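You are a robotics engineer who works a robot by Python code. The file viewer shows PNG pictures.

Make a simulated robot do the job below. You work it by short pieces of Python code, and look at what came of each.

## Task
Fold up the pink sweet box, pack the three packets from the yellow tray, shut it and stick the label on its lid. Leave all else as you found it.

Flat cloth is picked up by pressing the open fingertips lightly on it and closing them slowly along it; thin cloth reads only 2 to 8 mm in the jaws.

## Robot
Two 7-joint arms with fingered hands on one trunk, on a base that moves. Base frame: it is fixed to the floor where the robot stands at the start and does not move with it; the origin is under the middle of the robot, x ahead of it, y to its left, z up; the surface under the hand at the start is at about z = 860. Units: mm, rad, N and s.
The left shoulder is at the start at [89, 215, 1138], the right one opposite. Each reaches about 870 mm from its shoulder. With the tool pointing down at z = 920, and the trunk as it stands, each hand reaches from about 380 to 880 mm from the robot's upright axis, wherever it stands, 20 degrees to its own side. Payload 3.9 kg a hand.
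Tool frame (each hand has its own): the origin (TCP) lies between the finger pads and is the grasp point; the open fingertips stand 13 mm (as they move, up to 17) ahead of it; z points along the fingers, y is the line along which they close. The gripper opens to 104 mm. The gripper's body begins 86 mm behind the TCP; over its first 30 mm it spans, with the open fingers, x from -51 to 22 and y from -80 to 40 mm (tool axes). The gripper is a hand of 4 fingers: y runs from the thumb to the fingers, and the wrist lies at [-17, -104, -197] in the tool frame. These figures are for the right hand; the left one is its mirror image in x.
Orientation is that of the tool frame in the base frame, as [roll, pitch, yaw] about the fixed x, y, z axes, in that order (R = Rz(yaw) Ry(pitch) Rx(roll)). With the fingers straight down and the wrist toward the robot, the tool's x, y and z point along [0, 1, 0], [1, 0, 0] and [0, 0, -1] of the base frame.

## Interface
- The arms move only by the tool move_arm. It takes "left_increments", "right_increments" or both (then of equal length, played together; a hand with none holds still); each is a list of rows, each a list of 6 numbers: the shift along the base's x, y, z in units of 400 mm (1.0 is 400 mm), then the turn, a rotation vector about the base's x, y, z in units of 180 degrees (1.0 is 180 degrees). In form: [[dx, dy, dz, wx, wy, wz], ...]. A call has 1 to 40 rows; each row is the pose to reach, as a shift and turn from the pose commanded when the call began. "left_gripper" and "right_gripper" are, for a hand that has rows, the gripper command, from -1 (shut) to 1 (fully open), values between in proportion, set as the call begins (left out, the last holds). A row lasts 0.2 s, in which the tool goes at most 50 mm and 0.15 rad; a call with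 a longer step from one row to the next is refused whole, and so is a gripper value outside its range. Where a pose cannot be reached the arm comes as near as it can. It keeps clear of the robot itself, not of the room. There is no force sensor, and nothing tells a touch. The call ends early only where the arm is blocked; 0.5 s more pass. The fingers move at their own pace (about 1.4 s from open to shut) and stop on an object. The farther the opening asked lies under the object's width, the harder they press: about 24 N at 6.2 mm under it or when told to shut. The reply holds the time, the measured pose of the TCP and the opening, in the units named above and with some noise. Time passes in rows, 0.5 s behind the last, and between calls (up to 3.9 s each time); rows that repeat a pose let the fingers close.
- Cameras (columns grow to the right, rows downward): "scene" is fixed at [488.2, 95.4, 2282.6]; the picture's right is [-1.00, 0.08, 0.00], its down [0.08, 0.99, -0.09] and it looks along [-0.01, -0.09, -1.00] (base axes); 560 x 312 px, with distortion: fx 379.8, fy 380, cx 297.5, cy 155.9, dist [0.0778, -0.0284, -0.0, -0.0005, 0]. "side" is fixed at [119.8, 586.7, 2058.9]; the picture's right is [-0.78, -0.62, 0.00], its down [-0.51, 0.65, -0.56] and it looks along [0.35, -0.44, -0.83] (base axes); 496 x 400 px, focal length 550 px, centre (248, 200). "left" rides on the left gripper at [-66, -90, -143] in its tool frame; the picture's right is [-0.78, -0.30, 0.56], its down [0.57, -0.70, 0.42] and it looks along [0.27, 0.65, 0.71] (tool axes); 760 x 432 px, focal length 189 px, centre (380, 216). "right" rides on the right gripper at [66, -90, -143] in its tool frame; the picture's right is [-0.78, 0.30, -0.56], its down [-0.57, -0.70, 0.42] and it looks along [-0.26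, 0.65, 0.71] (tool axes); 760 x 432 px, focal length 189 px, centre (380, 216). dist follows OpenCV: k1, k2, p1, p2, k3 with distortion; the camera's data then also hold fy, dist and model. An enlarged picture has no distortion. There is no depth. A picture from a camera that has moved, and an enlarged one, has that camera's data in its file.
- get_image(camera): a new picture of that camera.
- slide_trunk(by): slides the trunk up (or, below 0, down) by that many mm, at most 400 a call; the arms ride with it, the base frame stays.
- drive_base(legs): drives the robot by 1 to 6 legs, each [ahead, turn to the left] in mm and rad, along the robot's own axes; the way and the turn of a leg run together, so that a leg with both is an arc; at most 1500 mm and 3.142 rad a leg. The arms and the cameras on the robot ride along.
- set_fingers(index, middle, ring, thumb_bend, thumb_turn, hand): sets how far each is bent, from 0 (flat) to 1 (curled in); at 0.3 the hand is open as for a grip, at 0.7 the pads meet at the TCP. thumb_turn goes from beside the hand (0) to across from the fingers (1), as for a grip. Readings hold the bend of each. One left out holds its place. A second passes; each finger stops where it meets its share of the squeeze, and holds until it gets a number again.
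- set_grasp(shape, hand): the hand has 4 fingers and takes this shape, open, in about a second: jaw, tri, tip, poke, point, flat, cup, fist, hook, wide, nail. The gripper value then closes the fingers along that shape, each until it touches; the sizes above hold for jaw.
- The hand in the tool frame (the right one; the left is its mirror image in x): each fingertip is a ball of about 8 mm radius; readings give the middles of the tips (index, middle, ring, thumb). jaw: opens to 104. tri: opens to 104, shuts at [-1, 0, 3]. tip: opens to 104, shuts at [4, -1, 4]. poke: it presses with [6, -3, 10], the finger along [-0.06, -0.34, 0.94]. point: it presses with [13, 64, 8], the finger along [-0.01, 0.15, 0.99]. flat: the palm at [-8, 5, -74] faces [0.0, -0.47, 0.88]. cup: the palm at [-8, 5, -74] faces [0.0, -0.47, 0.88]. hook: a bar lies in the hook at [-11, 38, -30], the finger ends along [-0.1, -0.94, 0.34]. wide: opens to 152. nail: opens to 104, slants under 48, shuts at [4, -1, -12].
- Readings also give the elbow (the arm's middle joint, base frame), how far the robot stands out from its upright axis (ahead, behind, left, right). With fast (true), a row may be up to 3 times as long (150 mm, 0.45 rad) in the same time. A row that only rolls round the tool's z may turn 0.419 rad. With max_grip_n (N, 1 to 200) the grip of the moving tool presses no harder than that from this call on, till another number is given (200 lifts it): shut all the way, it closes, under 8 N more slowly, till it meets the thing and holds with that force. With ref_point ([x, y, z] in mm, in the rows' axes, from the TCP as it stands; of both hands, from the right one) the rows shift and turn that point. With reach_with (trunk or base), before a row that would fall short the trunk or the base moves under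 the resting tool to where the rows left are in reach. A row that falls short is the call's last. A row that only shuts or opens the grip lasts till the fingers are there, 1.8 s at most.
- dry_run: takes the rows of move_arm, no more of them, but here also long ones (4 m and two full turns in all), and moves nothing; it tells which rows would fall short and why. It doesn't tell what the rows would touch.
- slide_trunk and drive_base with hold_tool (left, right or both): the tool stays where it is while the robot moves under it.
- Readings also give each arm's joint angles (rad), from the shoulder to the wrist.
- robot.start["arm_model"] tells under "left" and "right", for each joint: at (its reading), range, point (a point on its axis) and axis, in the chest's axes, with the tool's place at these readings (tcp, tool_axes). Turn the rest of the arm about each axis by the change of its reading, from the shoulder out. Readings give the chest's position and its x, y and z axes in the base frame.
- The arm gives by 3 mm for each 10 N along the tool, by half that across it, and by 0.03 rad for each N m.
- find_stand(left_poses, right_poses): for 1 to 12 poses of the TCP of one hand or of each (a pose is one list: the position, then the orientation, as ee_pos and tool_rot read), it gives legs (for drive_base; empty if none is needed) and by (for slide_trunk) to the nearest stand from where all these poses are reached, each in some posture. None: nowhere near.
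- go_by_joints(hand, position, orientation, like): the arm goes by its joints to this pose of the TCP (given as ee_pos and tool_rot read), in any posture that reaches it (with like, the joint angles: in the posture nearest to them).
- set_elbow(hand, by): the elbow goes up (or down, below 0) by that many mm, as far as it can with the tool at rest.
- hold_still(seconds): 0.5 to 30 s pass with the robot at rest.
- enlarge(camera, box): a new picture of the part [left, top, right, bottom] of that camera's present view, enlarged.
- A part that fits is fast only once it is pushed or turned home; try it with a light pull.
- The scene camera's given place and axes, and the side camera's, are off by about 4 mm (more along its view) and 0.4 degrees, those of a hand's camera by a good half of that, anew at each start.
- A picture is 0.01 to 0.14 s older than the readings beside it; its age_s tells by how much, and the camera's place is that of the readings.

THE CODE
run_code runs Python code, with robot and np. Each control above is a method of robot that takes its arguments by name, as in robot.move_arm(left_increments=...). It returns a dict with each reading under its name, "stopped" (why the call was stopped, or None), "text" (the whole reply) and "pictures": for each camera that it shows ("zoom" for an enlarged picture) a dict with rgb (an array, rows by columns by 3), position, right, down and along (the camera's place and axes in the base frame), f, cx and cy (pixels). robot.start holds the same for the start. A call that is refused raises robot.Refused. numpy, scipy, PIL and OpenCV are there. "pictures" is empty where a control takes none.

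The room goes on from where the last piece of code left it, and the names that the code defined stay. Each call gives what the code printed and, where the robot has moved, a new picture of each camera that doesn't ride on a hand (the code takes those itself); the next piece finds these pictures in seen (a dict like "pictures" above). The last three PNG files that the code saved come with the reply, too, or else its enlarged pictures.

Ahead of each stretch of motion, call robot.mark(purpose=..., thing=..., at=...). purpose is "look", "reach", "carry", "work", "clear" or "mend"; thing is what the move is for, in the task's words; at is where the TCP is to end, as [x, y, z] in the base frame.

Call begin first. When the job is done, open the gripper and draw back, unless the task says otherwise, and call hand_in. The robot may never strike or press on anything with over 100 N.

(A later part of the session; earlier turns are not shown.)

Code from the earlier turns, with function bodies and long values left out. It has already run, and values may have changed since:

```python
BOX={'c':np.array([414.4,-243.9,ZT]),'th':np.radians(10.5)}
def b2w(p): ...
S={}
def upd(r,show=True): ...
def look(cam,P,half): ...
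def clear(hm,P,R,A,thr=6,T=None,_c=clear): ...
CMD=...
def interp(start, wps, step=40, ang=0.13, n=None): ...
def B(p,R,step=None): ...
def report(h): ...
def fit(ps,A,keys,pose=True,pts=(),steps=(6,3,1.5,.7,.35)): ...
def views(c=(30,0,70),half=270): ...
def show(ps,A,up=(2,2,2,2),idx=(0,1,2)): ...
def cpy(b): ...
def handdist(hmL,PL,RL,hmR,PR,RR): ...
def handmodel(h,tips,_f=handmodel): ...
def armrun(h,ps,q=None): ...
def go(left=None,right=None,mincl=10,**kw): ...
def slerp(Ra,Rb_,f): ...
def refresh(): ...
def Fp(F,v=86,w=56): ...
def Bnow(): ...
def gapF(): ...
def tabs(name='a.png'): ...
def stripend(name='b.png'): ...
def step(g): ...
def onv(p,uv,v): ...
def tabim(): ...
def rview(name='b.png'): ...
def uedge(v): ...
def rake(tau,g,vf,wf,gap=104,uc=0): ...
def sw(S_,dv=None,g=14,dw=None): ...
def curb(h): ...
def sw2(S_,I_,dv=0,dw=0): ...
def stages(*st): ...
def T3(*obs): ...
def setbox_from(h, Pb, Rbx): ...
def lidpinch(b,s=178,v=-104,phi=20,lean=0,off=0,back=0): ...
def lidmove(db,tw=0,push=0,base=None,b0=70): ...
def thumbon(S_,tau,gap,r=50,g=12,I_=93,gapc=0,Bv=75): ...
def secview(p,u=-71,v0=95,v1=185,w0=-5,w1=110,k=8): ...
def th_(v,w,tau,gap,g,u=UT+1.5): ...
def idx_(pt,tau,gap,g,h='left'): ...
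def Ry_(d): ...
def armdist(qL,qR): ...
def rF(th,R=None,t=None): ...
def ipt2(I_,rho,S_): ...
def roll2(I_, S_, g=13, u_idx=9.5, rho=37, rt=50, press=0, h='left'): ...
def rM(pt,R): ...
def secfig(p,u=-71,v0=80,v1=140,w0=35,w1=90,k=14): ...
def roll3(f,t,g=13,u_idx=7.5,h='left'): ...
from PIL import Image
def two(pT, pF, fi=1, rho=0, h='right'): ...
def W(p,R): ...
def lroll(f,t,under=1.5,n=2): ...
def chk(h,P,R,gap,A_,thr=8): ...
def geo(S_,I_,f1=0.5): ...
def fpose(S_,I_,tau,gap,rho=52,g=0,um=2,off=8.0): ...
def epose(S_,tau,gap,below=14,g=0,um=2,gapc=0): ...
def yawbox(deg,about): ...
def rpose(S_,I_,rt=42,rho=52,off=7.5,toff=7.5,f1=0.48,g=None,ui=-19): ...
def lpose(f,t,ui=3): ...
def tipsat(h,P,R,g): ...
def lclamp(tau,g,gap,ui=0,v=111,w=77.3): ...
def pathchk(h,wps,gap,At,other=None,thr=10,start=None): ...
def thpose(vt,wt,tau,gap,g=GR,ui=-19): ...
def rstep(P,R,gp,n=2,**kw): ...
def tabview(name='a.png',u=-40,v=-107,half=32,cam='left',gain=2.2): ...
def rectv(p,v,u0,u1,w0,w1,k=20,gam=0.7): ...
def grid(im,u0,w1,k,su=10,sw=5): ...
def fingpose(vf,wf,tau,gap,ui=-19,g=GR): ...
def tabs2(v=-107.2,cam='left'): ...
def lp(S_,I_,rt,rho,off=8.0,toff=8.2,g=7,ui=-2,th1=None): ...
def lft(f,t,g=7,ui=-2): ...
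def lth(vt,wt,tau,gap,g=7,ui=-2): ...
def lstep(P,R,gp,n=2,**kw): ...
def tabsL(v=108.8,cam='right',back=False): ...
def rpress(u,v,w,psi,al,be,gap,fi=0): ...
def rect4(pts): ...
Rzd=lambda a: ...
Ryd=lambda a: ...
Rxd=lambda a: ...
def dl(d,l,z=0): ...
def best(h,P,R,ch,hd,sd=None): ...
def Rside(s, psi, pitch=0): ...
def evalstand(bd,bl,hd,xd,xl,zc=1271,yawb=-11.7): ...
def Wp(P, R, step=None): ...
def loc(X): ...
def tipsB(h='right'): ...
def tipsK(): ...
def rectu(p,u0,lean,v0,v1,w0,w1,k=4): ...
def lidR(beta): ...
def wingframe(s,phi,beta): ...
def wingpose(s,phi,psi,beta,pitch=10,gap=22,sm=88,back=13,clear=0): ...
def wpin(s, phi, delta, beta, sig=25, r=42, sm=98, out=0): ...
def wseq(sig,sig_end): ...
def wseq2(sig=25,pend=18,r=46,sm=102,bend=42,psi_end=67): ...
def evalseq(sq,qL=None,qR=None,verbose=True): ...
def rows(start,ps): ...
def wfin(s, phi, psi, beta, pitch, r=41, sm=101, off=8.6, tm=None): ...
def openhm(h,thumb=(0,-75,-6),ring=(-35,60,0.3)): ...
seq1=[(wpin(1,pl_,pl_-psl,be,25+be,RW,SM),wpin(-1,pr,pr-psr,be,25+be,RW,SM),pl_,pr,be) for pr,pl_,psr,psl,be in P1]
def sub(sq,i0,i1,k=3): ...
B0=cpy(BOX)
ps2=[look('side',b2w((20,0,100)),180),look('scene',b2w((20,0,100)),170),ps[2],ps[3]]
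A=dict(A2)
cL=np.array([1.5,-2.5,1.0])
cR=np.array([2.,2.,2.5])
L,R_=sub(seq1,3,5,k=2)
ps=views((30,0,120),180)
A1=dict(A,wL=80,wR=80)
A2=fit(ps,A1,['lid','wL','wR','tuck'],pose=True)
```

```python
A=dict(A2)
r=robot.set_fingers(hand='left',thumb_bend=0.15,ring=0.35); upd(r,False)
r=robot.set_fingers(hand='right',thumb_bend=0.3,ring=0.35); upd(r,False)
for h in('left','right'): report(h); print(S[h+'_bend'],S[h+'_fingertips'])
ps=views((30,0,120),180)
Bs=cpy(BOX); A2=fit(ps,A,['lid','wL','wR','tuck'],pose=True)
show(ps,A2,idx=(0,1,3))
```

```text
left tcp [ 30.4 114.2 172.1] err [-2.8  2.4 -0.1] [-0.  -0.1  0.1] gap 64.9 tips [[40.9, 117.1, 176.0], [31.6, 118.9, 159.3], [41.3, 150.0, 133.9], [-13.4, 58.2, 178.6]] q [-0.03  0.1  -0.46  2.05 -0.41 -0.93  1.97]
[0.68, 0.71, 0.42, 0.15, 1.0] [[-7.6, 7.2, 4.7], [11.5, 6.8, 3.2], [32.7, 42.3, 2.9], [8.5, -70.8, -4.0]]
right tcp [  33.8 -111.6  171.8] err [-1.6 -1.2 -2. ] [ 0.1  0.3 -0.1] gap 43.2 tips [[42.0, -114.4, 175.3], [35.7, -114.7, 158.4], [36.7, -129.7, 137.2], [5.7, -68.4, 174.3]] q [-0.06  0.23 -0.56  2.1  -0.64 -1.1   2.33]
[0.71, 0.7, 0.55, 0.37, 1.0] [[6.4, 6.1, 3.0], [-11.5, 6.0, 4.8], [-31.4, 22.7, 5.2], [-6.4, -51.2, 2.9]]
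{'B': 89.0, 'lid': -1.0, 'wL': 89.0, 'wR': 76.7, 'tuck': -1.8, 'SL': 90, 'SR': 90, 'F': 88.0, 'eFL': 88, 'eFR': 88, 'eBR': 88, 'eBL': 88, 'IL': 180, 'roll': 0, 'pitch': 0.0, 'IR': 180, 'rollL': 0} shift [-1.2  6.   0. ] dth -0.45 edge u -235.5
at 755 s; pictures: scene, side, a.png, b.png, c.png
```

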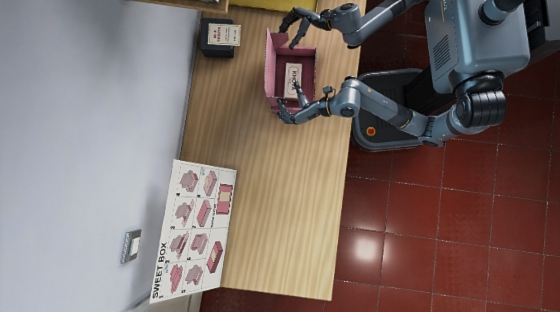

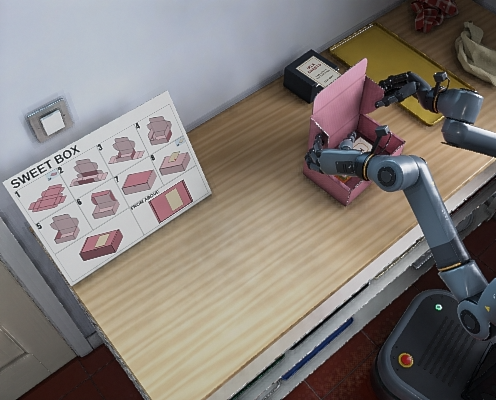

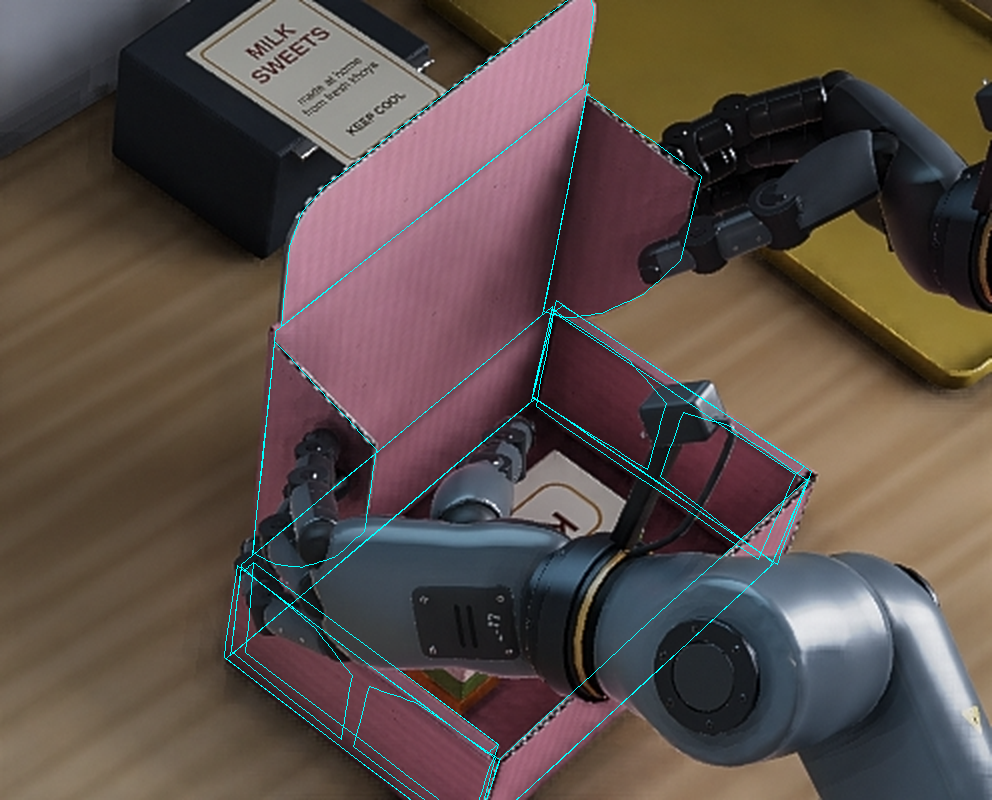

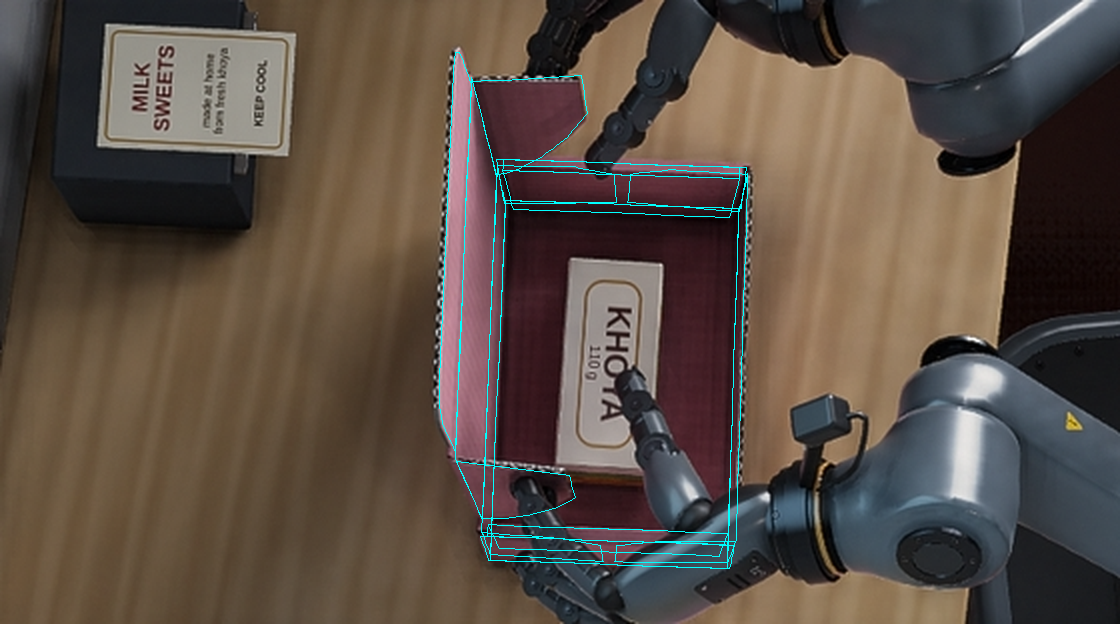

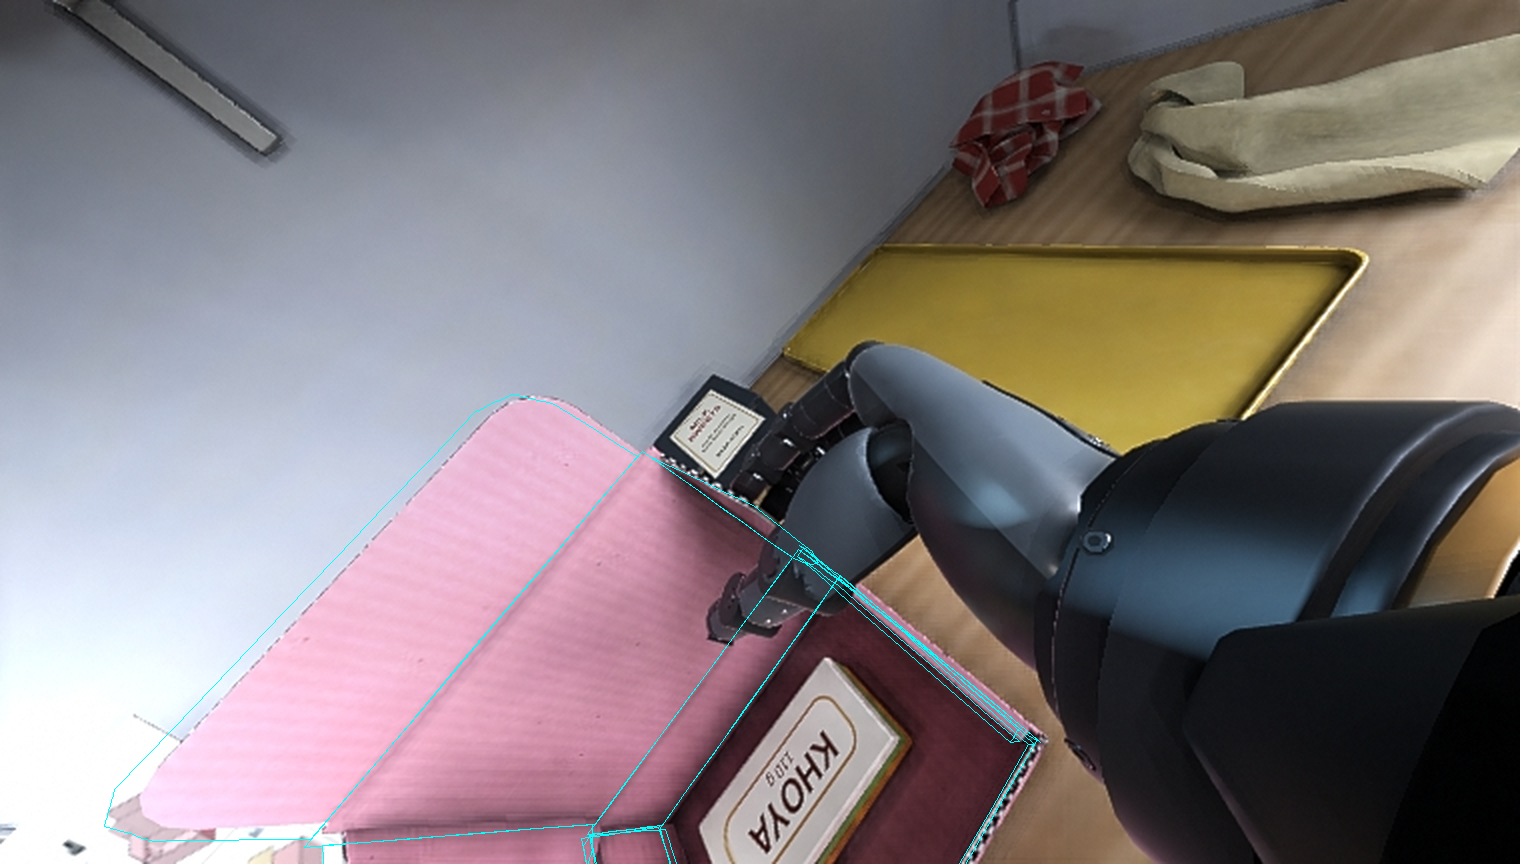

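```python
BOX['c']=b2w((0,-2.5,0)); A=dict(A2,wL=87,wR=80)
refresh()
for h in('left','right'): report(h); print(S[h+'_bend'],S[h+'_fingertips'])
TM={h:np.mean(np.array(S[h+'_fingertips'])[:2],0) for h in('left','right')}; print(TM)
TM={'left':np.array([2.,7,4]),'right':np.array([-2.3,6.3,4])}
def wf(ph,ps_,be,pi_,rL=40,rR=38,sL=98,sR=97.5):
    return (wfin(1,ph,ps_,be,pi_,rL,sL,tm=TM['left']),wfin(-1,ph,ps_,be,pi_,rR,sR,tm=TM['right']),ph,ph,be)
for h,s in(('left',1),('right',-1)):
    m=tipsB(h)[:2].mean(0); C,er,n,es=wingframe(s,A['wL' if s>0 else 'wR'],-2); print(h,'r,n,s',((m-C)@er).round(1),((m-C)@n).round(1),((m-C)@es).round(1))
```

```text
left tcp [ 30.7 111.  172.1] err [-2.8  2.4 -0.1] [-0.  -0.1  0.1] gap 64.9 tips [[41.1, 113.9, 176.0], [31.9, 115.7, 159.3], [41.3, 146.9, 133.9], [-12.7, 54.6, 178.6]] q [-0.03  0.1  -0.46  2.05 -0.41 -0.93  1.97]
[0.68, 0.71, 0.42, 0.15, 1.0] [[-7.6, 7.2, 4.7], [11.5, 6.8, 3.2], [32.7, 42.3, 2.9], [8.5, -70.8, -4.0]]
right tcp [  35.9 -114.8  171.8] err [-1.5 -1.2 -2. ] [ 0.1  0.3 -0.1] gap 43.2 tips [[44.1, -117.6, 175.3], [37.8, -117.9, 158.4], [38.9, -132.8, 137.2], [7.4, -71.8, 174.3]] q [-0.06  0.23 -0.56  2.1  -0.64 -1.1   2.33]
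[0.71, 0.7, 0.55, 0.37, 1.0] [[6.4, 6.1, 3.0], [-11.5, 6.0, 4.8], [-31.4, 22.7, 5.2], [-6.4, -51.2, 2.9]]
{'left': array([1.95, 7.  , 3.95]), 'right': array([-2.55,  6.05,  3.9 ])}
left r,n,s 43.0 7.3 96.3
right r,n,s 39.1 8.4 95.9
at 755 s; pictures: none, as the robot has not moved
```

```python
def wf(ph,ps_,be,pi_,rL=42,rR=39.5,sL=96.5,sR=96.5,dv=0):
    a=wfin(1,ph,ps_,be,pi_,rL,sL,off=8,tm=TM['left']); b=wfin(-1,ph,ps_,be,pi_,rR,sR,off=8,tm=TM['right'])
    return ((a[0]+[0,dv,0],a[1]),(b[0]+[0,dv,0],b[1]),ph,ph,be)
cL=np.array([2.5,-2.4,0.3]); cR=np.array([1.6,1.4,2.0])
cur0=((curb('left')[0]-cL,curb('left')[1]),(curb('right')[0]-cR,curb('right')[1]))
sq=[cur0,wf(97,48,2,25),wf(98,44,12,24)]
for x in sq: print(x[0][0].round(1),x[1][0].round(1))
robot.mark(purpose='work',thing="the pink sweet box's lid",at=[float(x) for x in b2w(sq[-1][1][0])])
L,R_=sub(sq,0,2,k=2)
r=go(left=L,right=R_,ang=0.15)
print(S['left_bend'],S['right_bend'])
ps=views((20,0,120),180)
A1=dict(A,wL=97,wR=97,lid=13)
Bs=cpy(BOX); A2=fit(ps,A1,['lid','wL','wR','tuck'],pose=True)
show(ps,A2,idx=(0,1,3))
for h in('left','right'): report(h)
```

```text
[ 31.1 111.  172. ] [  35.9 -115.   171.8]
[ 22.6 105.5 170.1] [  25.6 -103.3  170.2]
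[  6.5 105.5 160.6] [   9.5 -103.3  161.2]
left arm over table 161 margin 0.38
right arm over table 138 margin 0.35
t 756.2 rows 4
left tcp [  7.  105.9 160.1] err [-2.   2.8 -0.9] [-0.1 -0.1  0.3] gap 65.0 tips [[17.8, 108.0, 163.5], [9.2, 106.4, 147.2], [28.1, 138.0, 110.2], [-46.8, 61.2, 177.4]] q [-0.11  0.29 -0.43  2.13 -0.04 -0.74  2.  ]
right tcp [  10.2 -103.4  160.5] err [-0.9 -1.5 -2.7] [ 0.1  0.1 -0.3] gap 49.4 tips [[18.4, -106.0, 165.0], [13.6, -104.7, 147.8], [28.2, -125.3, 114.6], [-29.3, -62.8, 174.4]] q [-0.2   0.29 -0.54  2.16 -0.49 -0.83  2.42]
[0.69, 0.7, 0.35, 0.14, 1.0] [0.71, 0.7, 0.41, 0.35, 1.0]
{'B': 89.0, 'lid': 7.0, 'wL': 74.0, 'wR': 106.7, 'tuck': -13.8, 'SL': 90, 'SR': 90, 'F': 88.0, 'eFL': 88, 'eFR': 88, 'eBR': 88, 'eBL': 88, 'IL': 180, 'roll': 0, 'pitch': 0.0, 'IR': 180, 'rollL': 0} shift [-0.9  2.8  0. ] dth -0.6 edge u -234.6
left tcp [  6.8 103.2 160.1] err [-2.   2.8 -0.9] [-0.1 -0.1  0.3] gap 65.0 tips [[17.5, 105.4, 163.5], [9.0, 103.7, 147.2], [27.6, 135.4, 110.2], [-46.5, 57.9, 177.4]] q [-0.11  0.29 -0.43  2.13 -0.04 -0.74  2.  ]
right tcp [  12.2 -106.1  160.5] err [-0.9 -1.5 -2.7] [ 0.1  0.1 -0.3] gap 49.4 tips [[20.5, -108.6, 165.0], [15.6, -107.3, 147.8], [30.4, -127.8, 114.6], [-27.8, -65.9, 174.4]] q [-0.2   0.29 -0.54  2.16 -0.49 -0.83  2.42]
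at 756 s; pictures: scene, side, a.png, b.png, c.png
```

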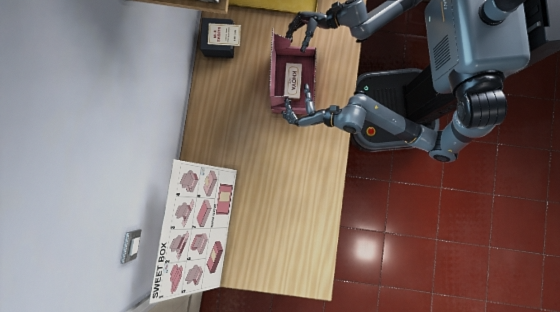

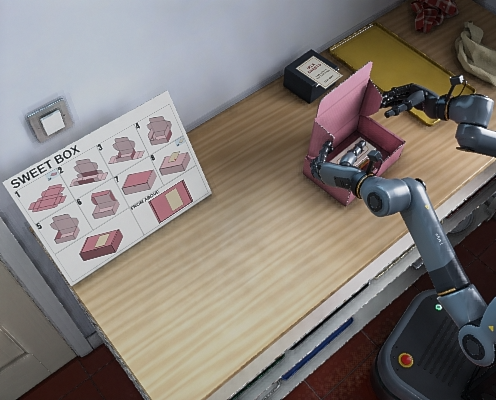

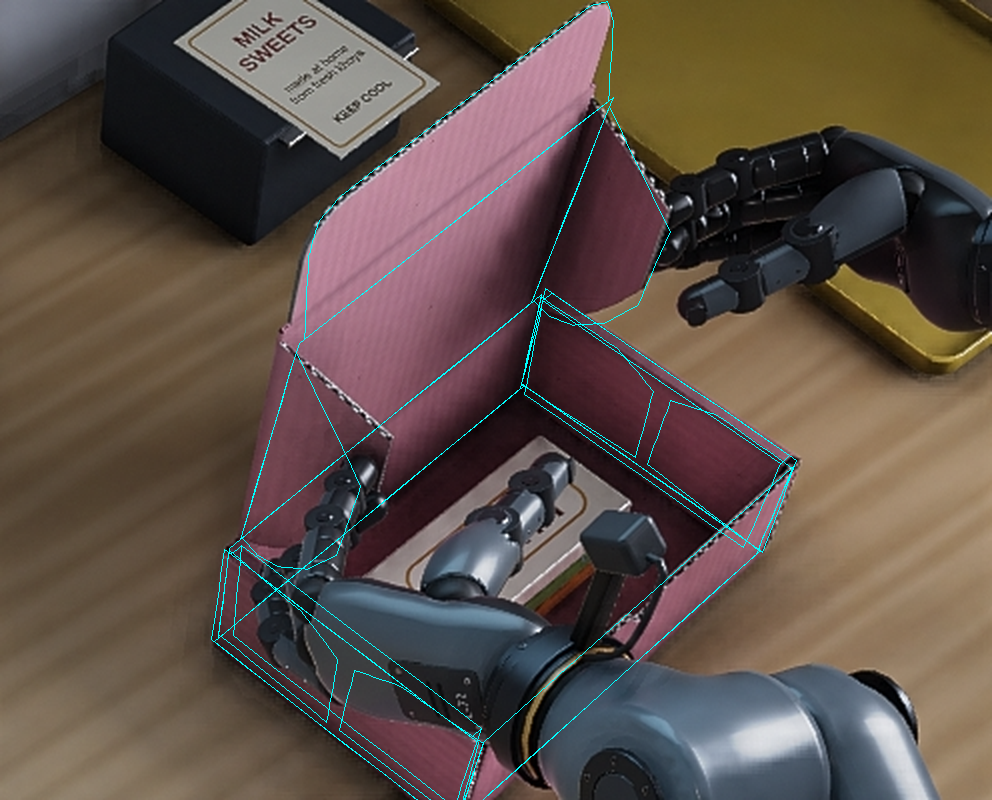

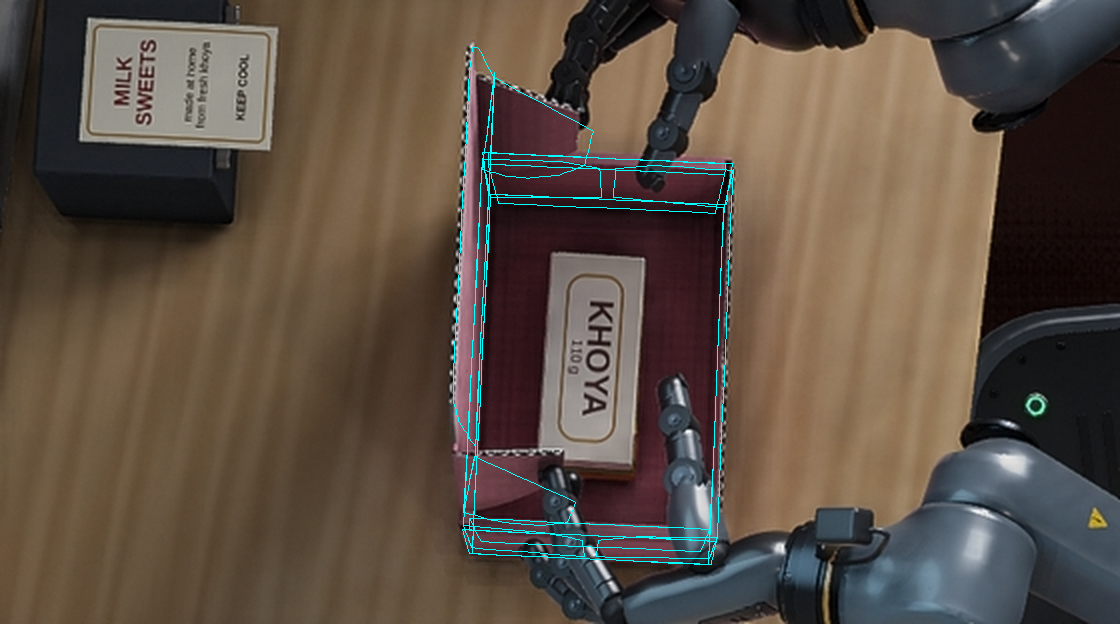

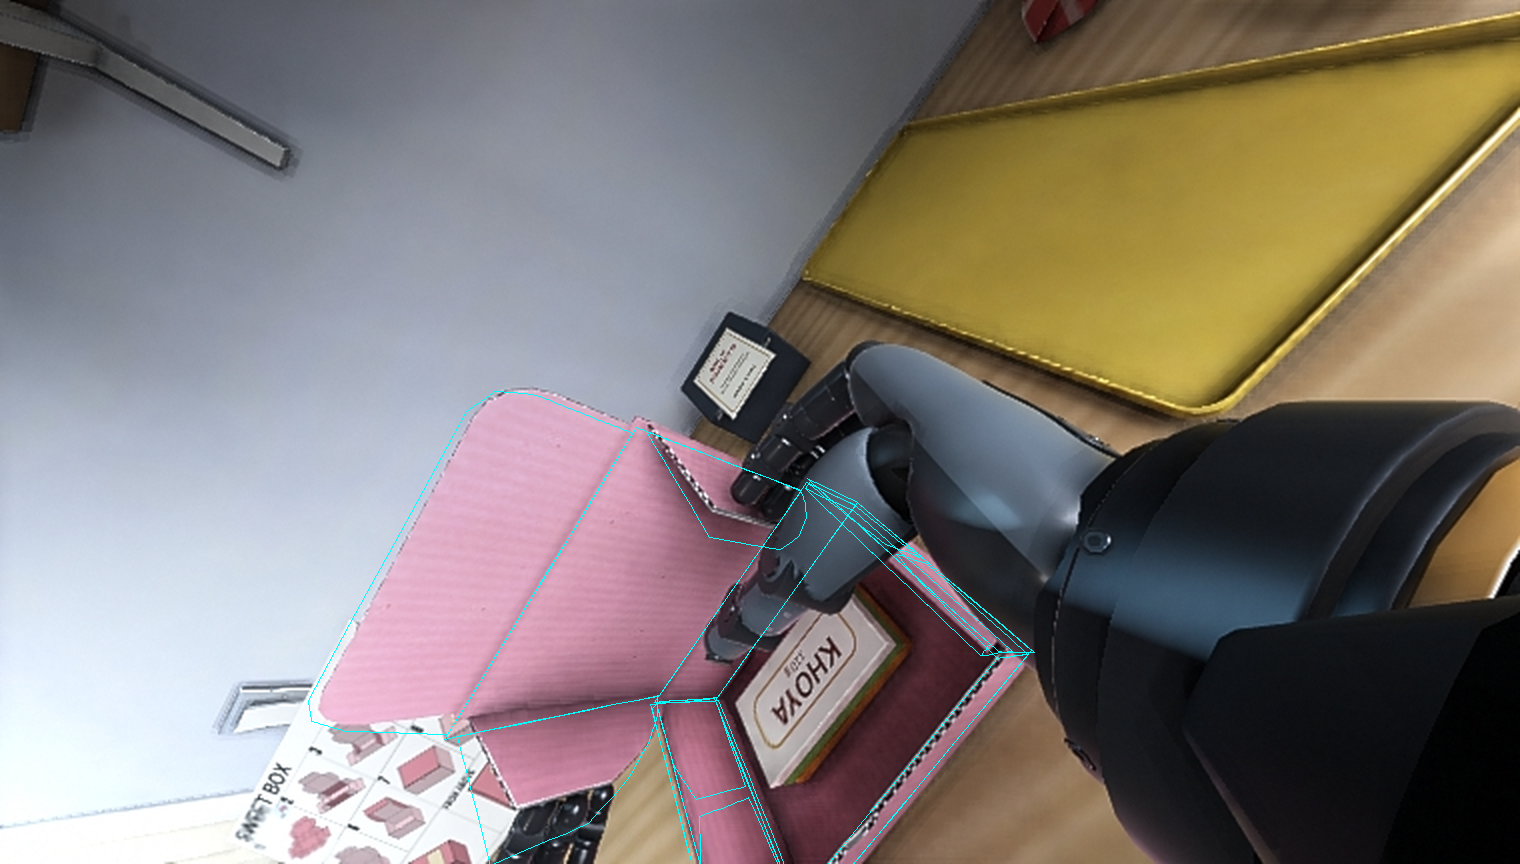

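```python
BOX.update(cpy(Bs))
ps=views((30,0,130),150)
A1=dict(A,wL=99,wR=101,lid=2,tuck=-1)
A2=fit(ps,A1,['lid','wL','wR','tuck'],pose=False,steps=(2,1,0.5))
A3=fit(ps,A2,['lid','wL','wR','tuck','B'],pose=True,steps=(1.5,0.7,0.35))
for h,s in(('left',1),('right',-1)):
    for m in tipsB(h)[:2]:
        C,er,n,es=wingframe(s,A3['wL' if s>0 else 'wR'],A3['lid']+A3['B']-90); print(h,'r,n,s',((m-C)@er).round(1),((m-C)@n).round(1),((m-C)@es).round(1))
show(ps,A3,idx=(0,1,2))
```

```text
{'B': 89.0, 'lid': 4.0, 'wL': 73.0, 'wR': 102.5, 'tuck': -2.5, 'SL': 90, 'SR': 90, 'F': 88.0, 'eFL': 88, 'eFR': 88, 'eBR': 88, 'eBL': 88, 'IL': 180, 'roll': 0, 'pitch': 0.0, 'IR': 180, 'rollL': 0} shift [0. 0. 0.] dth 0.0 edge u -235.7
{'B': 89.0, 'lid': 4.0, 'wL': 75.0, 'wR': 100.5, 'tuck': -2.5, 'SL': 90, 'SR': 90, 'F': 88.0, 'eFL': 88, 'eFR': 88, 'eBR': 88, 'eBL': 88, 'IL': 180, 'roll': 0, 'pitch': 0.0, 'IR': 180, 'rollL': 0} shift [0.  2.3 0. ] dth -0.38 edge u -235.5
left r,n,s 51.6 -12.6 95.7
left r,n,s 60.3 -16.6 80.0
right r,n,s 48.4 14.9 98.0
right r,n,s 54.3 14.7 80.9
at 756 s; pictures: a.png, b.png, c.png
```

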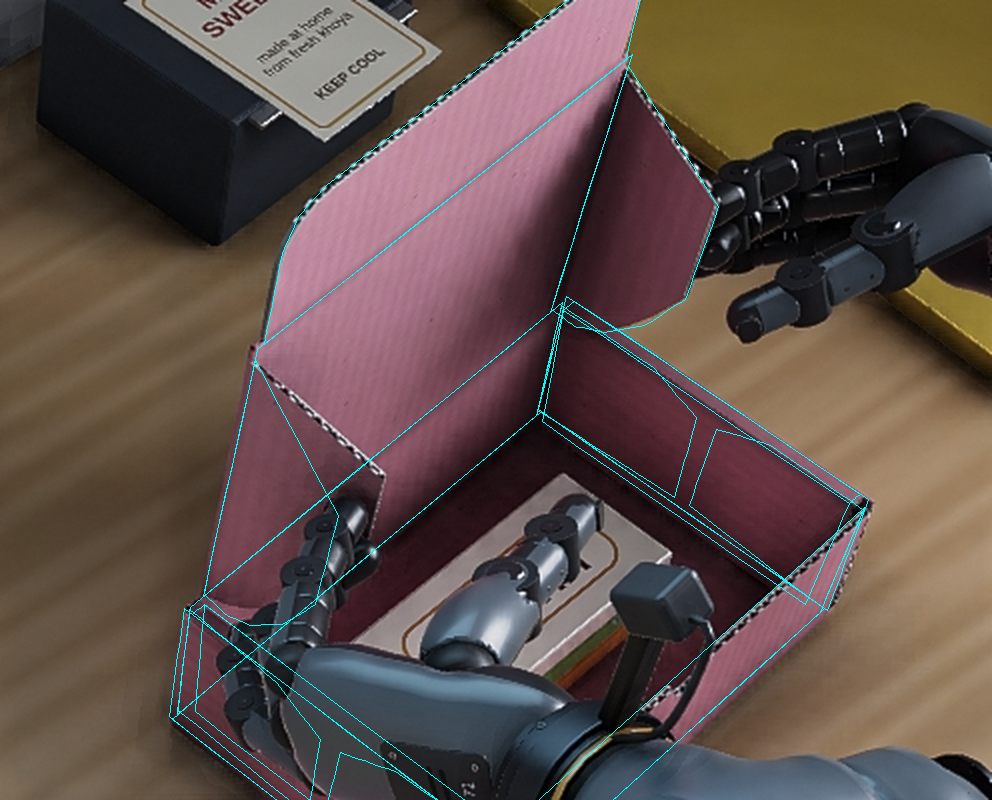

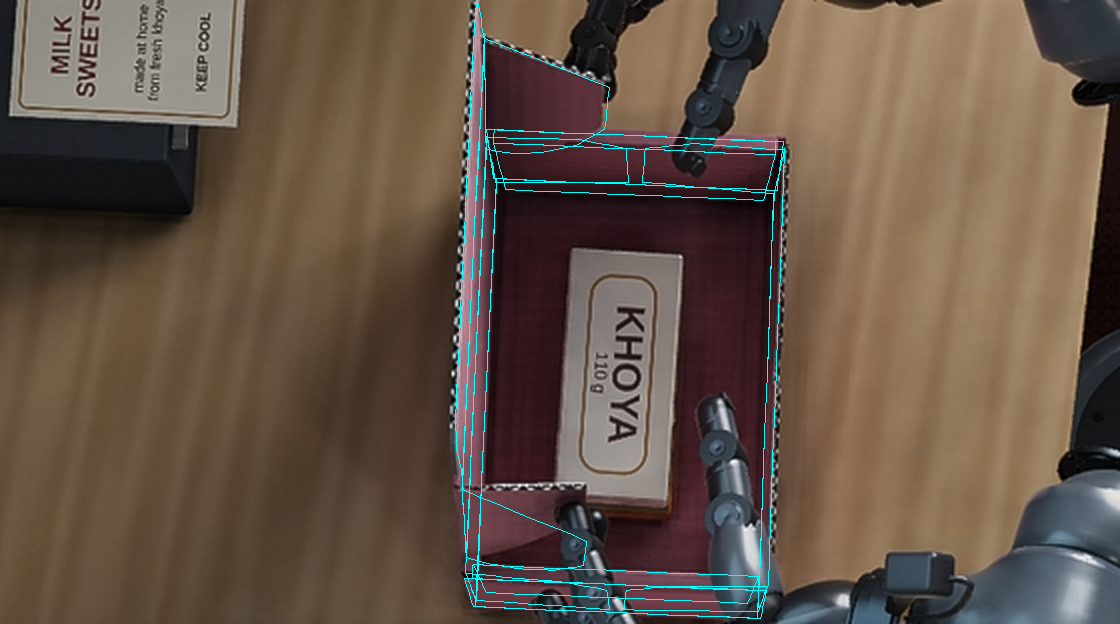

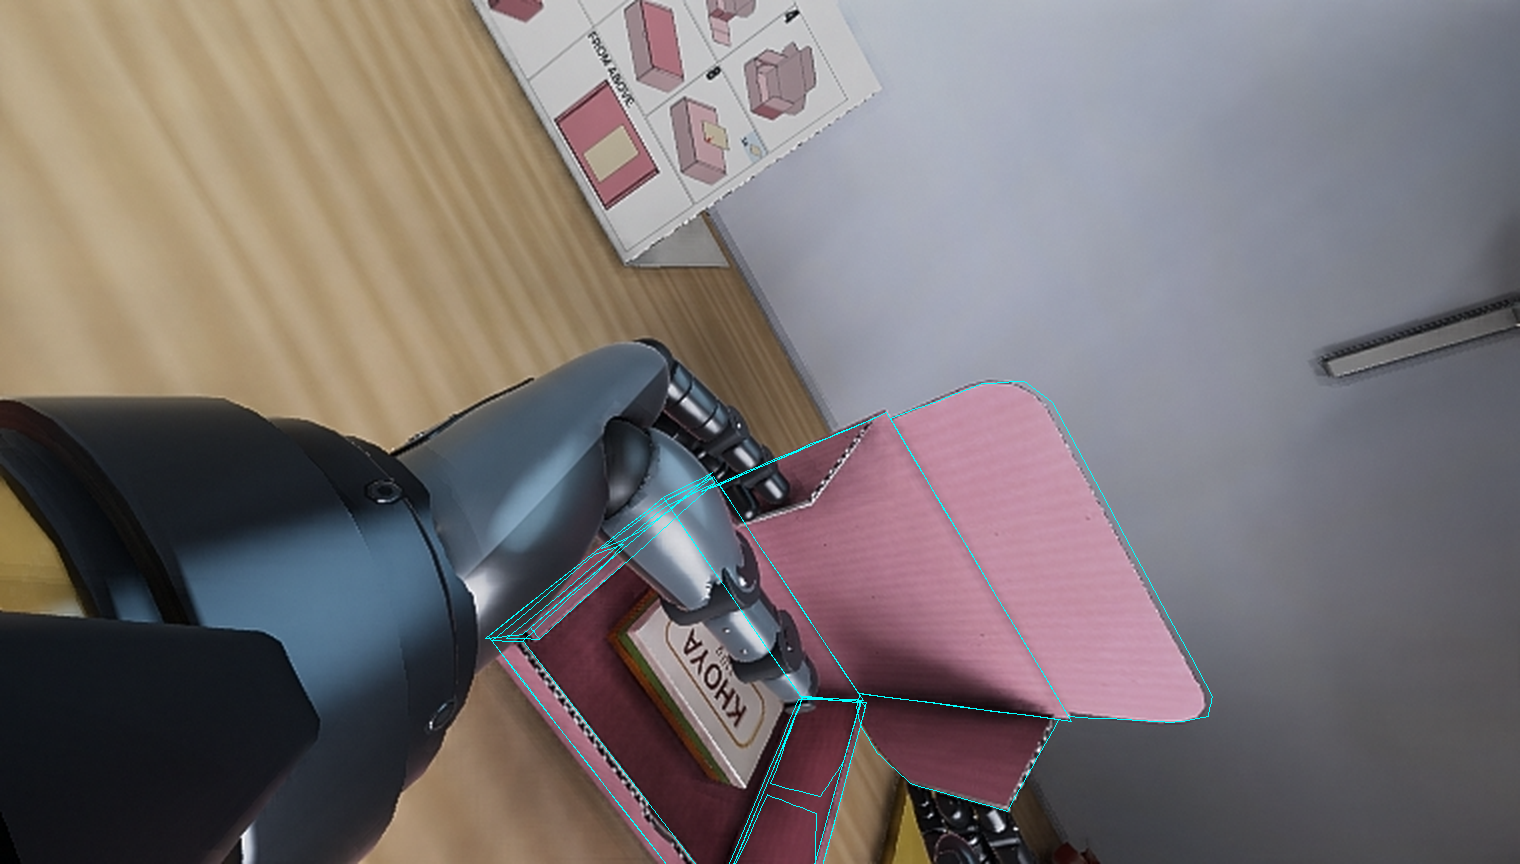

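```python
A=dict(A3,wL=99.5)
za=look('left',b2w((68,-104,75)),45); zb=look('right',b2w((68,106,75)),45); zc=look('side',b2w((60,106,78)),60)
def up(p,k=1.5,gam=0.7):
    im=p['rgb'].astype(float); im=(np.clip(im/np.percentile(im,99),0,1)**gam*255).astype('uint8')
    return Image.fromarray(im).resize((int(im.shape[1]*k),int(im.shape[0]*k)),Image.LANCZOS)
up(za).save('a.png'); up(zb).save('b.png'); up(zc,2).save('c.png')
```

```text
at 756 s; pictures: a.png, b.png, c.png
```

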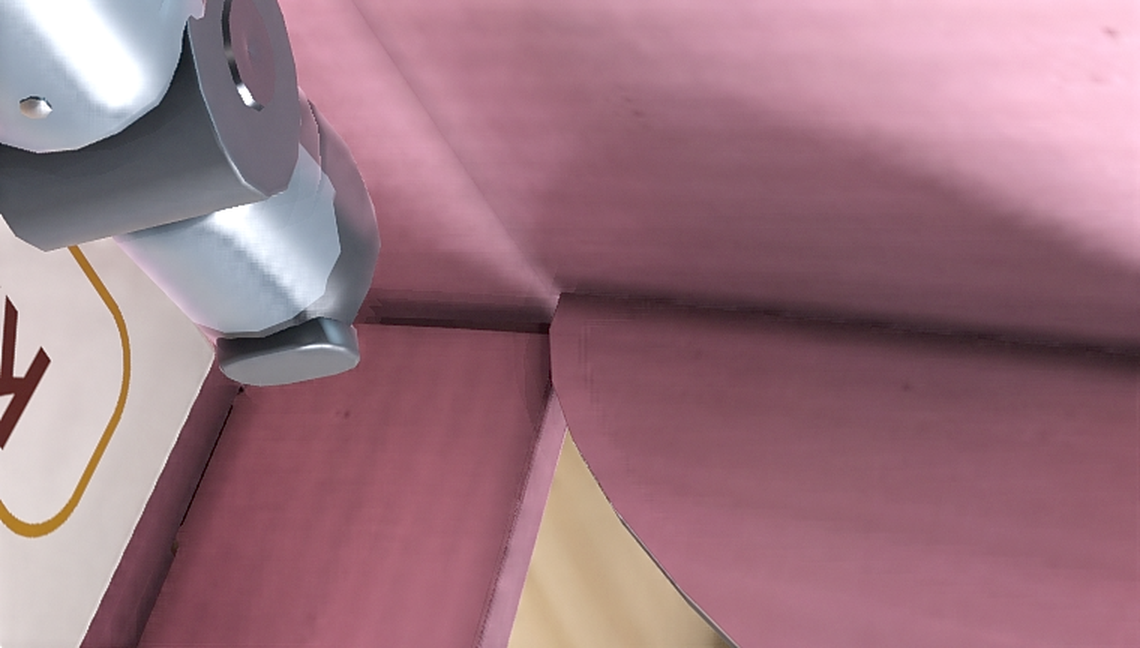

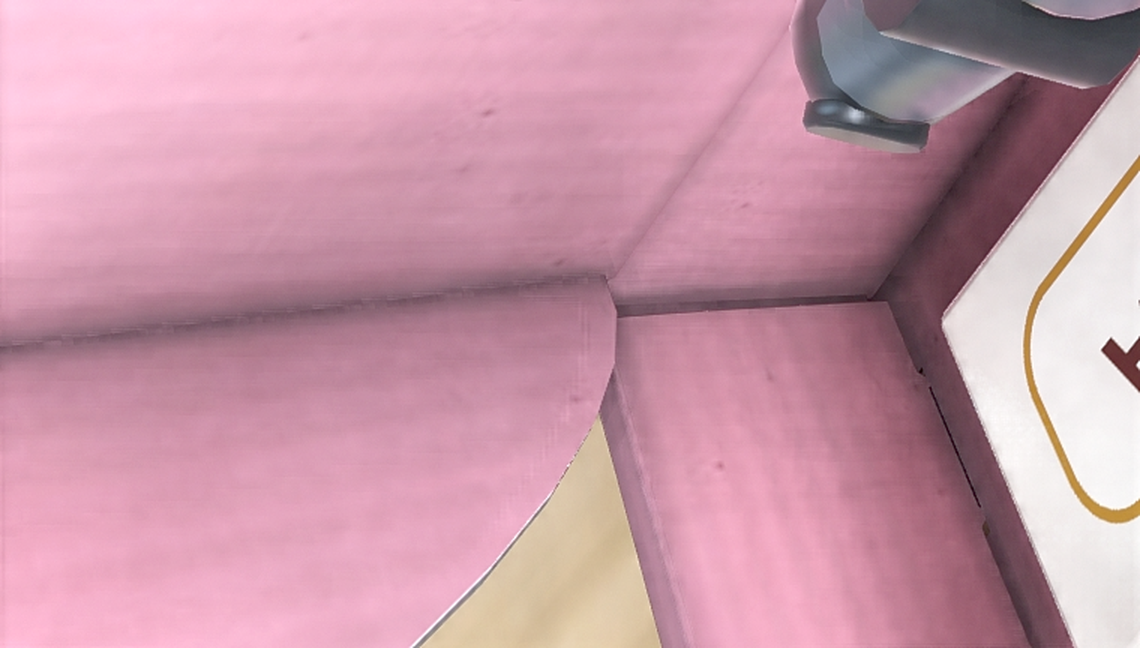

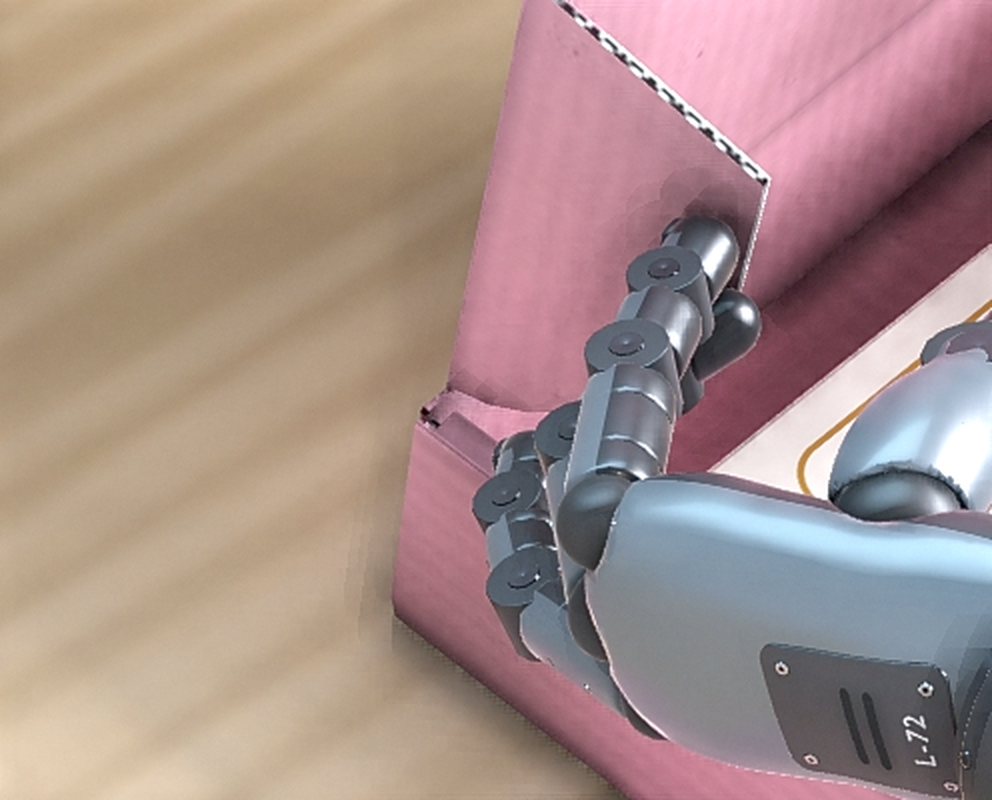

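```python
BOX['c']=b2w((0,-3.0,0))
for h,s in(('left',1),('right',-1)):
    for m in tipsB(h)[:2]:
        C,er,n,es=wingframe(s,A['wL' if s>0 else 'wR'],3); print(h,'r,n,s',((m-C)@er).round(1),((m-C)@n).round(1),((m-C)@es).round(1))
def wg(ph,be,psL,piL,psR,piR,rL=42,sL=86,rR=42,sR=93,off=11.7):
    return (wfin(1,ph,psL,be,piL,rL,sL,off=off,tm=TM['left']),wfin(-1,ph,psR,be,piR,rR,sR,off=off,tm=TM['right']),ph,ph,be)
cur0=((curb('left')[0]-cL,curb('left')[1]),(curb('right')[0]-cR,curb('right')[1]),99,100,3)
sqG=[cur0,wg(98,-5,76,40,46,30),wg(98,12,77,33,45,27),wg(98,28,77,24,43,24),wg(96,38,76,18,42,22),wg(93,46,74,14,40,20)]
qL=np.array(S['left_joint angles']); qR=np.array(S['right_joint angles']); pL=CMD['left']; pR=CMD['right']
hLp=handmodel('left',np.array([[-7.6,7.2,4.7],[11.5,6.8,3.2],[34,53,1.5],[0,-13,3]])); hLo=handmodel('left',np.array(S['left_fingertips'])); hRo=handmodel('right',np.array(S['right_fingertips']))
for i,(L_,R_,pl_,pr,be) in enumerate(sqG):
    oL,qL=armrun('left',interp(pL,[B(*L_)],20,0.08),qL); oR,qR=armrun('right',interp(pR,[B(*R_)],20,0.08),qR); pL=B(*L_); pR=B(*R_)
    At=dict(A,wL=pl_,wR=pr,lid=be+1)
    print(pl_,pr,be,'L',L_[0].round(0),oL[-1],'R',R_[0].round(0),oR[-1],'arm',armdist(qL,qR),handdist(hLo if i<2 else hLp,*L_,hRo,*R_),np.round(qL,2))
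    print('     ',{k:round(v,1) for k,v in clear(hLp,*L_,At,12).items()},{k:round(v,1) for k,v in clear(hRo,*R_,At,12).items()})
for th in (60,75,90,100,112,120): print(th,{k:round(v,1) for k,v in clear(hLp,*sqG[-1][0],dict(At,tuck=th),12).items() if 'tuck' in k})
```

```text
left r,n,s 51.6 12.9 95.7
left r,n,s 61.2 12.9 80.0
right r,n,s 49.0 12.0 98.0
right r,n,s 54.8 11.7 80.9
99 100 3 L [  6. 106. 161.] (161, np.float64(0.37), 0) R [  10. -103.  161.] (137, np.float64(0.35), 0) arm 167 (109, 'th3', 'th3') [-0.11  0.26 -0.42  2.14 -0.02 -0.76  1.96]
      {'index3-wL': 3.7, 'middle3-wL': 4.7, 'th3-wL': 2.8} {'index3-wR': 1.0, 'middle3-wR': 0.7}
98 98 -5 L [ 36. 105. 165.] (158, np.float64(0.36), 0) R [  35. -106.  172.] (156, np.float64(0.36), 0) arm 48 (87, 'th3', 'th3') [ 0.19 -0.04 -0.53  1.88 -0.64 -1.46  2.16]
      {'index3-wL': 3.7, 'middle3-wL': 3.9, 'th1-wL': 11.5, 'th2-wL': -4.4, 'th3-wL': -5.8} {'index3-wR': 1.6, 'middle3-wR': 1.6}
98 98 12 L [ 11. 105. 150.] (154, np.float64(0.4), 0) R [   8. -107.  157.] (149, np.float64(0.33), 0) arm 53 (133, 'ring', 'th3') [ 0.01 -0.01 -0.59  1.94 -0.77 -1.29  2.29]
      {'index3-wL': 3.7, 'middle3-wL': 3.8, 'th1-wL': 7.2, 'th2-wL': -8.1, 'th3-wL': -6.0} {'index3-wR': 1.6, 'middle3-wR': 1.5}
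98 98 28 L [ -8. 105. 130.] (115, np.float64(0.39), 0) R [ -13. -107.  137.] (131, np.float64(0.34), 0) arm 72 (136, 'ring', 'th3') [-0.18 -0.01 -0.6   1.93 -0.97 -1.    2.47]
      {'index3-wL': 3.6, 'middle3-wL': 3.8, 'th1-wL': 5.6, 'th2-wL': -9.1, 'th3-wL': -6.6} {'index3-wR': 1.6, 'middle3-wR': 1.4}
96 96 38 L [-17. 107. 115.] (79, np.float64(0.35), 0) R [ -22. -109.  122.] (112, np.float64(0.37), 0) arm 92 (141, 'ring', 'th3') [-0.3  -0.05 -0.54  1.87 -1.18 -0.76  2.62]
      {'index3-wL': 3.6, 'middle3-wL': 3.8, 'th1-wL': 5.0, 'th2-wL': -8.9, 'th3-wL': -6.0} {'index3-wR': 1.5, 'middle3-wR': 1.4, 'ring3-SR': 6.0, 'ring3-stR': 6.0}
93 93 46 L [-22. 109. 103.] (45, np.float64(0.21), 0) R [ -28. -111.  109.] (97, np.float64(0.4), 0) arm 119 (147, 'ring', 'th3') [-0.35 -0.06 -0.49  1.81 -1.37 -0.6   2.8 ]
      {'index3-wL': 3.7, 'middle3-wL': 3.8, 'th1-wL': 4.9, 'th2-wL': -8.3, 'th3-wL': -5.5, 'middle3-SL': 11.7, 'middle3-stL': 11.7} {'ring3-eFR': 10.7, 'index3-wR': 1.5, 'middle3-wR': 1.5, 'ring3-SR': 7.8, 'ring3-stR': 8.7}
60 {}
75 {'th1-tuck': 2.4}
90 {'th1-tuck': -5.5, 'th2-tuck': 1.0}
100 {'th1-tuck': -5.1, 'th2-tuck': -2.3, 'th3-tuck': 11.9}
112 {'th1-tuck': 4.0, 'th2-tuck': -4.3, 'th3-tuck': 0.8}
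120 {'th1-tuck': 11.5, 'th2-tuck': -5.4, 'th3-tuck': -3.2}
at 756 s; pictures: none, as the robot has not moved
```

```python
def pinchhm(h,P,R,At):
    s=1 if h=='left' else -1; key='wL' if s>0 else 'wR'
    for y in np.arange(-34,-8,0.5):
        hm=handmodel(h,np.array([[7,6.7,4],[-11.5,6.5,4],[-34,53,1.5],[0,y,3]])*[-s,1,1])
        c=clear(hm,P,R,At,12); d=min([v for k,v in c.items() if k.startswith('th') and k.endswith(key)]+[12])
        if d<-1.0: break
    C,er,n,es=wingframe(s,At[key],At['lid']-1); t=P+R@np.array([0,y,3.])-C
    return hm,y,(round(t@er),round(t@n),round(t@es))
def runG(sqG):
    qL=np.array(S['left_joint angles']); qR=np.array(S['right_joint angles']); pL=CMD['left']; pR=CMD['right']
    for i,(L_,R_,pl_,pr,be) in enumerate(sqG):
        oL,qL=armrun('left',interp(pL,[B(*L_)],20,0.08),qL); oR,qR=armrun('right',interp(pR,[B(*R_)],20,0.08),qR); pL=B(*L_); pR=B(*R_)
        At=dict(A,wL=pl_,wR=pr,lid=be+1)
        hL,yL,tL_=pinchhm('left',*L_,At); hR,yR,tR_=pinchhm('right',*R_,At)
        print(pl_,pr,be,'L',L_[0].round(0),oL[-1],'R',R_[0].round(0),oR[-1],'arm',armdist(qL,qR),handdist(hL,*L_,hR,*R_),'thumbs',yL,tL_,yR,tR_)
        print('     ',{k:round(v,1) for k,v in {**clear(hL,*L_,At,12),**clear(hR,*R_,At,12)}.items() if not k.endswith(('wL','wR'))})
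    for th in (75,90,100,112,120): print(th,{k:round(v,1) for k,v in clear(hL,*sqG[-1][0],dict(At,tuck=th),12).items() if 'tuck' in k})
kw=dict(rL=38,sL=88,rR=38,sR=95)
sqG=[wg(97,-5,63,34,63,48,**kw),wg(97,12,63,28,63,42,**kw),wg(97,28,62,21,62,35,**kw),wg(95,38,61,16,61,30,**kw),wg(92,46,59,12,59,26,**kw)]
runG(sqG)
```

```text
97 97 -5 L [ 39. 108. 167.] (165, np.float64(0.44), 0) R [  42. -106.  175.] (148, np.float64(0.32), 0) arm 41 (132, 'wrist', 'wrist') thumbs -21.0 (51, -11, 98) -19.5 (48, -9, 107)
      {}
97 97 12 L [ 13. 108. 153.] (149, np.float64(0.45), 0) R [  13. -106.  161.] (161, np.float64(0.36), 0) arm 49 (138, 'wrist', 'wrist') thumbs -23.5 (50, -13, 101) -19.0 (45, -9, 108)
      {}
97 97 28 L [ -7. 108. 134.] (118, np.float64(0.42), 0) R [  -8. -106.  142.] (156, np.float64(0.38), 0) arm 65 (152, 'wrist', 'wrist') thumbs -26.0 (49, -15, 104) -19.0 (43, -8, 110)
      {}
95 95 38 L [-16. 110. 120.] (90, np.float64(0.35), 0) R [ -19. -107.  126.] (137, np.float64(0.39), 0) arm 76 (159, 'wrist', 'wrist') thumbs -25.0 (47, -14, 104) -19.0 (41, -9, 110)
      {}
92 92 46 L [-22. 112. 107.] (61, np.float64(0.27), 0) R [ -25. -109.  114.] (114, np.float64(0.38), 0) arm 89 (165, 'th3', 'th3') thumbs -24.5 (46, -14, 104) -18.5 (40, -9, 109)
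      {}
75 {'th1-tuck': 3.5, 'th2-tuck': 10.0}
90 {'th1-tuck': -1.9, 'th2-tuck': 0.2, 'th3-tuck': 10.9}
100 {'th1-tuck': 2.7, 'th2-tuck': -5.4, 'th3-tuck': 1.0}
112 {'th2-tuck': -8.9, 'th3-tuck': -7.5}
120 {'th2-tuck': -1.0, 'th3-tuck': -8.1}
at 756 s; pictures: none, as the robot has not moved
```

```python
cur0=((curb('left')[0]-cL,curb('left')[1]),(curb('right')[0]-cR,curb('right')[1]),99,100,3)
cL=np.array([0.,-2.4,0.3]); cR=np.array([0.,1.4,1.0])
cur0=((curb('left')[0]-cL,curb('left')[1]),(curb('right')[0]-cR,curb('right')[1]),99,100,3)
L,R_=sub([cur0,sqG[0]],0,1,k=5)
t=robot.dry_run(left_increments=rows(CMD['left'],[x[:2] for x in L]),right_increments=rows(CMD['right'],[x[:2] for x in R_]))['text']; print(t[:300])
robot.mark(purpose='mend',thing="the pink sweet box's lid wings",at=[float(x) for x in b2w(sqG[0][1][0])])
r=go(left=L,right=R_,ang=0.15,max_grip_n=12)
ps=views((30,0,130),150)
Bs=cpy(BOX)
A1=dict(A,wL=98,wR=98,lid=-2)
A2=fit(ps,A1,['lid','tuck'],pose=True,steps=(2,1,0.5))
for h,s in(('left',1),('right',-1)):
    for m in tipsB(h)[:2]:
        C,er,n,es=wingframe(s,A2['wL' if s>0 else 'wR'],A2['lid']-1); print(h,'r,n,s',((m-C)@er).round(1),((m-C)@n).round(1),((m-C)@es).round(1))
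show(ps,A2,idx=(0,1,2))
```

```text
every row is in reach
left fingertips at the last pose, as now bent (base frame): [[524.0, -209.0, 1030.0], [513.0, -208.0, 1016.0], [520.0, -168.0, 984.0], [472.0, -268.0, 1045.0]]
right fingertips at the last pose, as now bent (base frame): [[498.0, -427.0, 1037.0], [486.0, -426.0, 1023.0], [476.0
left arm over table 160 margin 0.39
right arm over table 144 margin 0.32
t 758.4 rows 5
left tcp [ 37.8 106.2 166.2] err [-1.2  0.8 -0.9] [0.1 0.  0. ] gap 64.9 tips [[48.1, 110.8, 168.1], [36.1, 108.7, 153.5], [38.3, 150.3, 121.3], [2.7, 45.4, 182.6]] q [ 0.13  0.21 -0.55  2.02 -0.37 -1.25  2.23]
right tcp [  39.8 -105.   173.2] err [-1.7 -0.8 -2.4] [0.1 0.1 0.2] gap 49.3 tips [[48.2, -110.2, 173.7], [36.9, -108.8, 160.9], [30.6, -146.7, 128.8], [19.8, -53.4, 191.7]] q [ 0.27  0.22 -0.56  2.06 -0.28 -1.74  2.4 ]
{'B': 89.0, 'lid': -9.0, 'wL': 98, 'wR': 98, 'tuck': -1.5, 'SL': 90, 'SR': 90, 'F': 88.0, 'eFL': 88, 'eFR': 88, 'eBR': 88, 'eBL': 88, 'IL': 180, 'roll': 0, 'pitch': 0.0, 'IR': 180, 'rollL': 0} shift [5.7 2.3 0. ] dth 0.1 edge u -241.3
left r,n,s 47.5 10.0 91.3
left r,n,s 57.0 9.3 74.8
right r,n,s 47.9 16.7 96.8
right r,n,s 56.9 16.6 82.4
at 758 s; pictures: scene, side, a.png, b.png, c.png
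```

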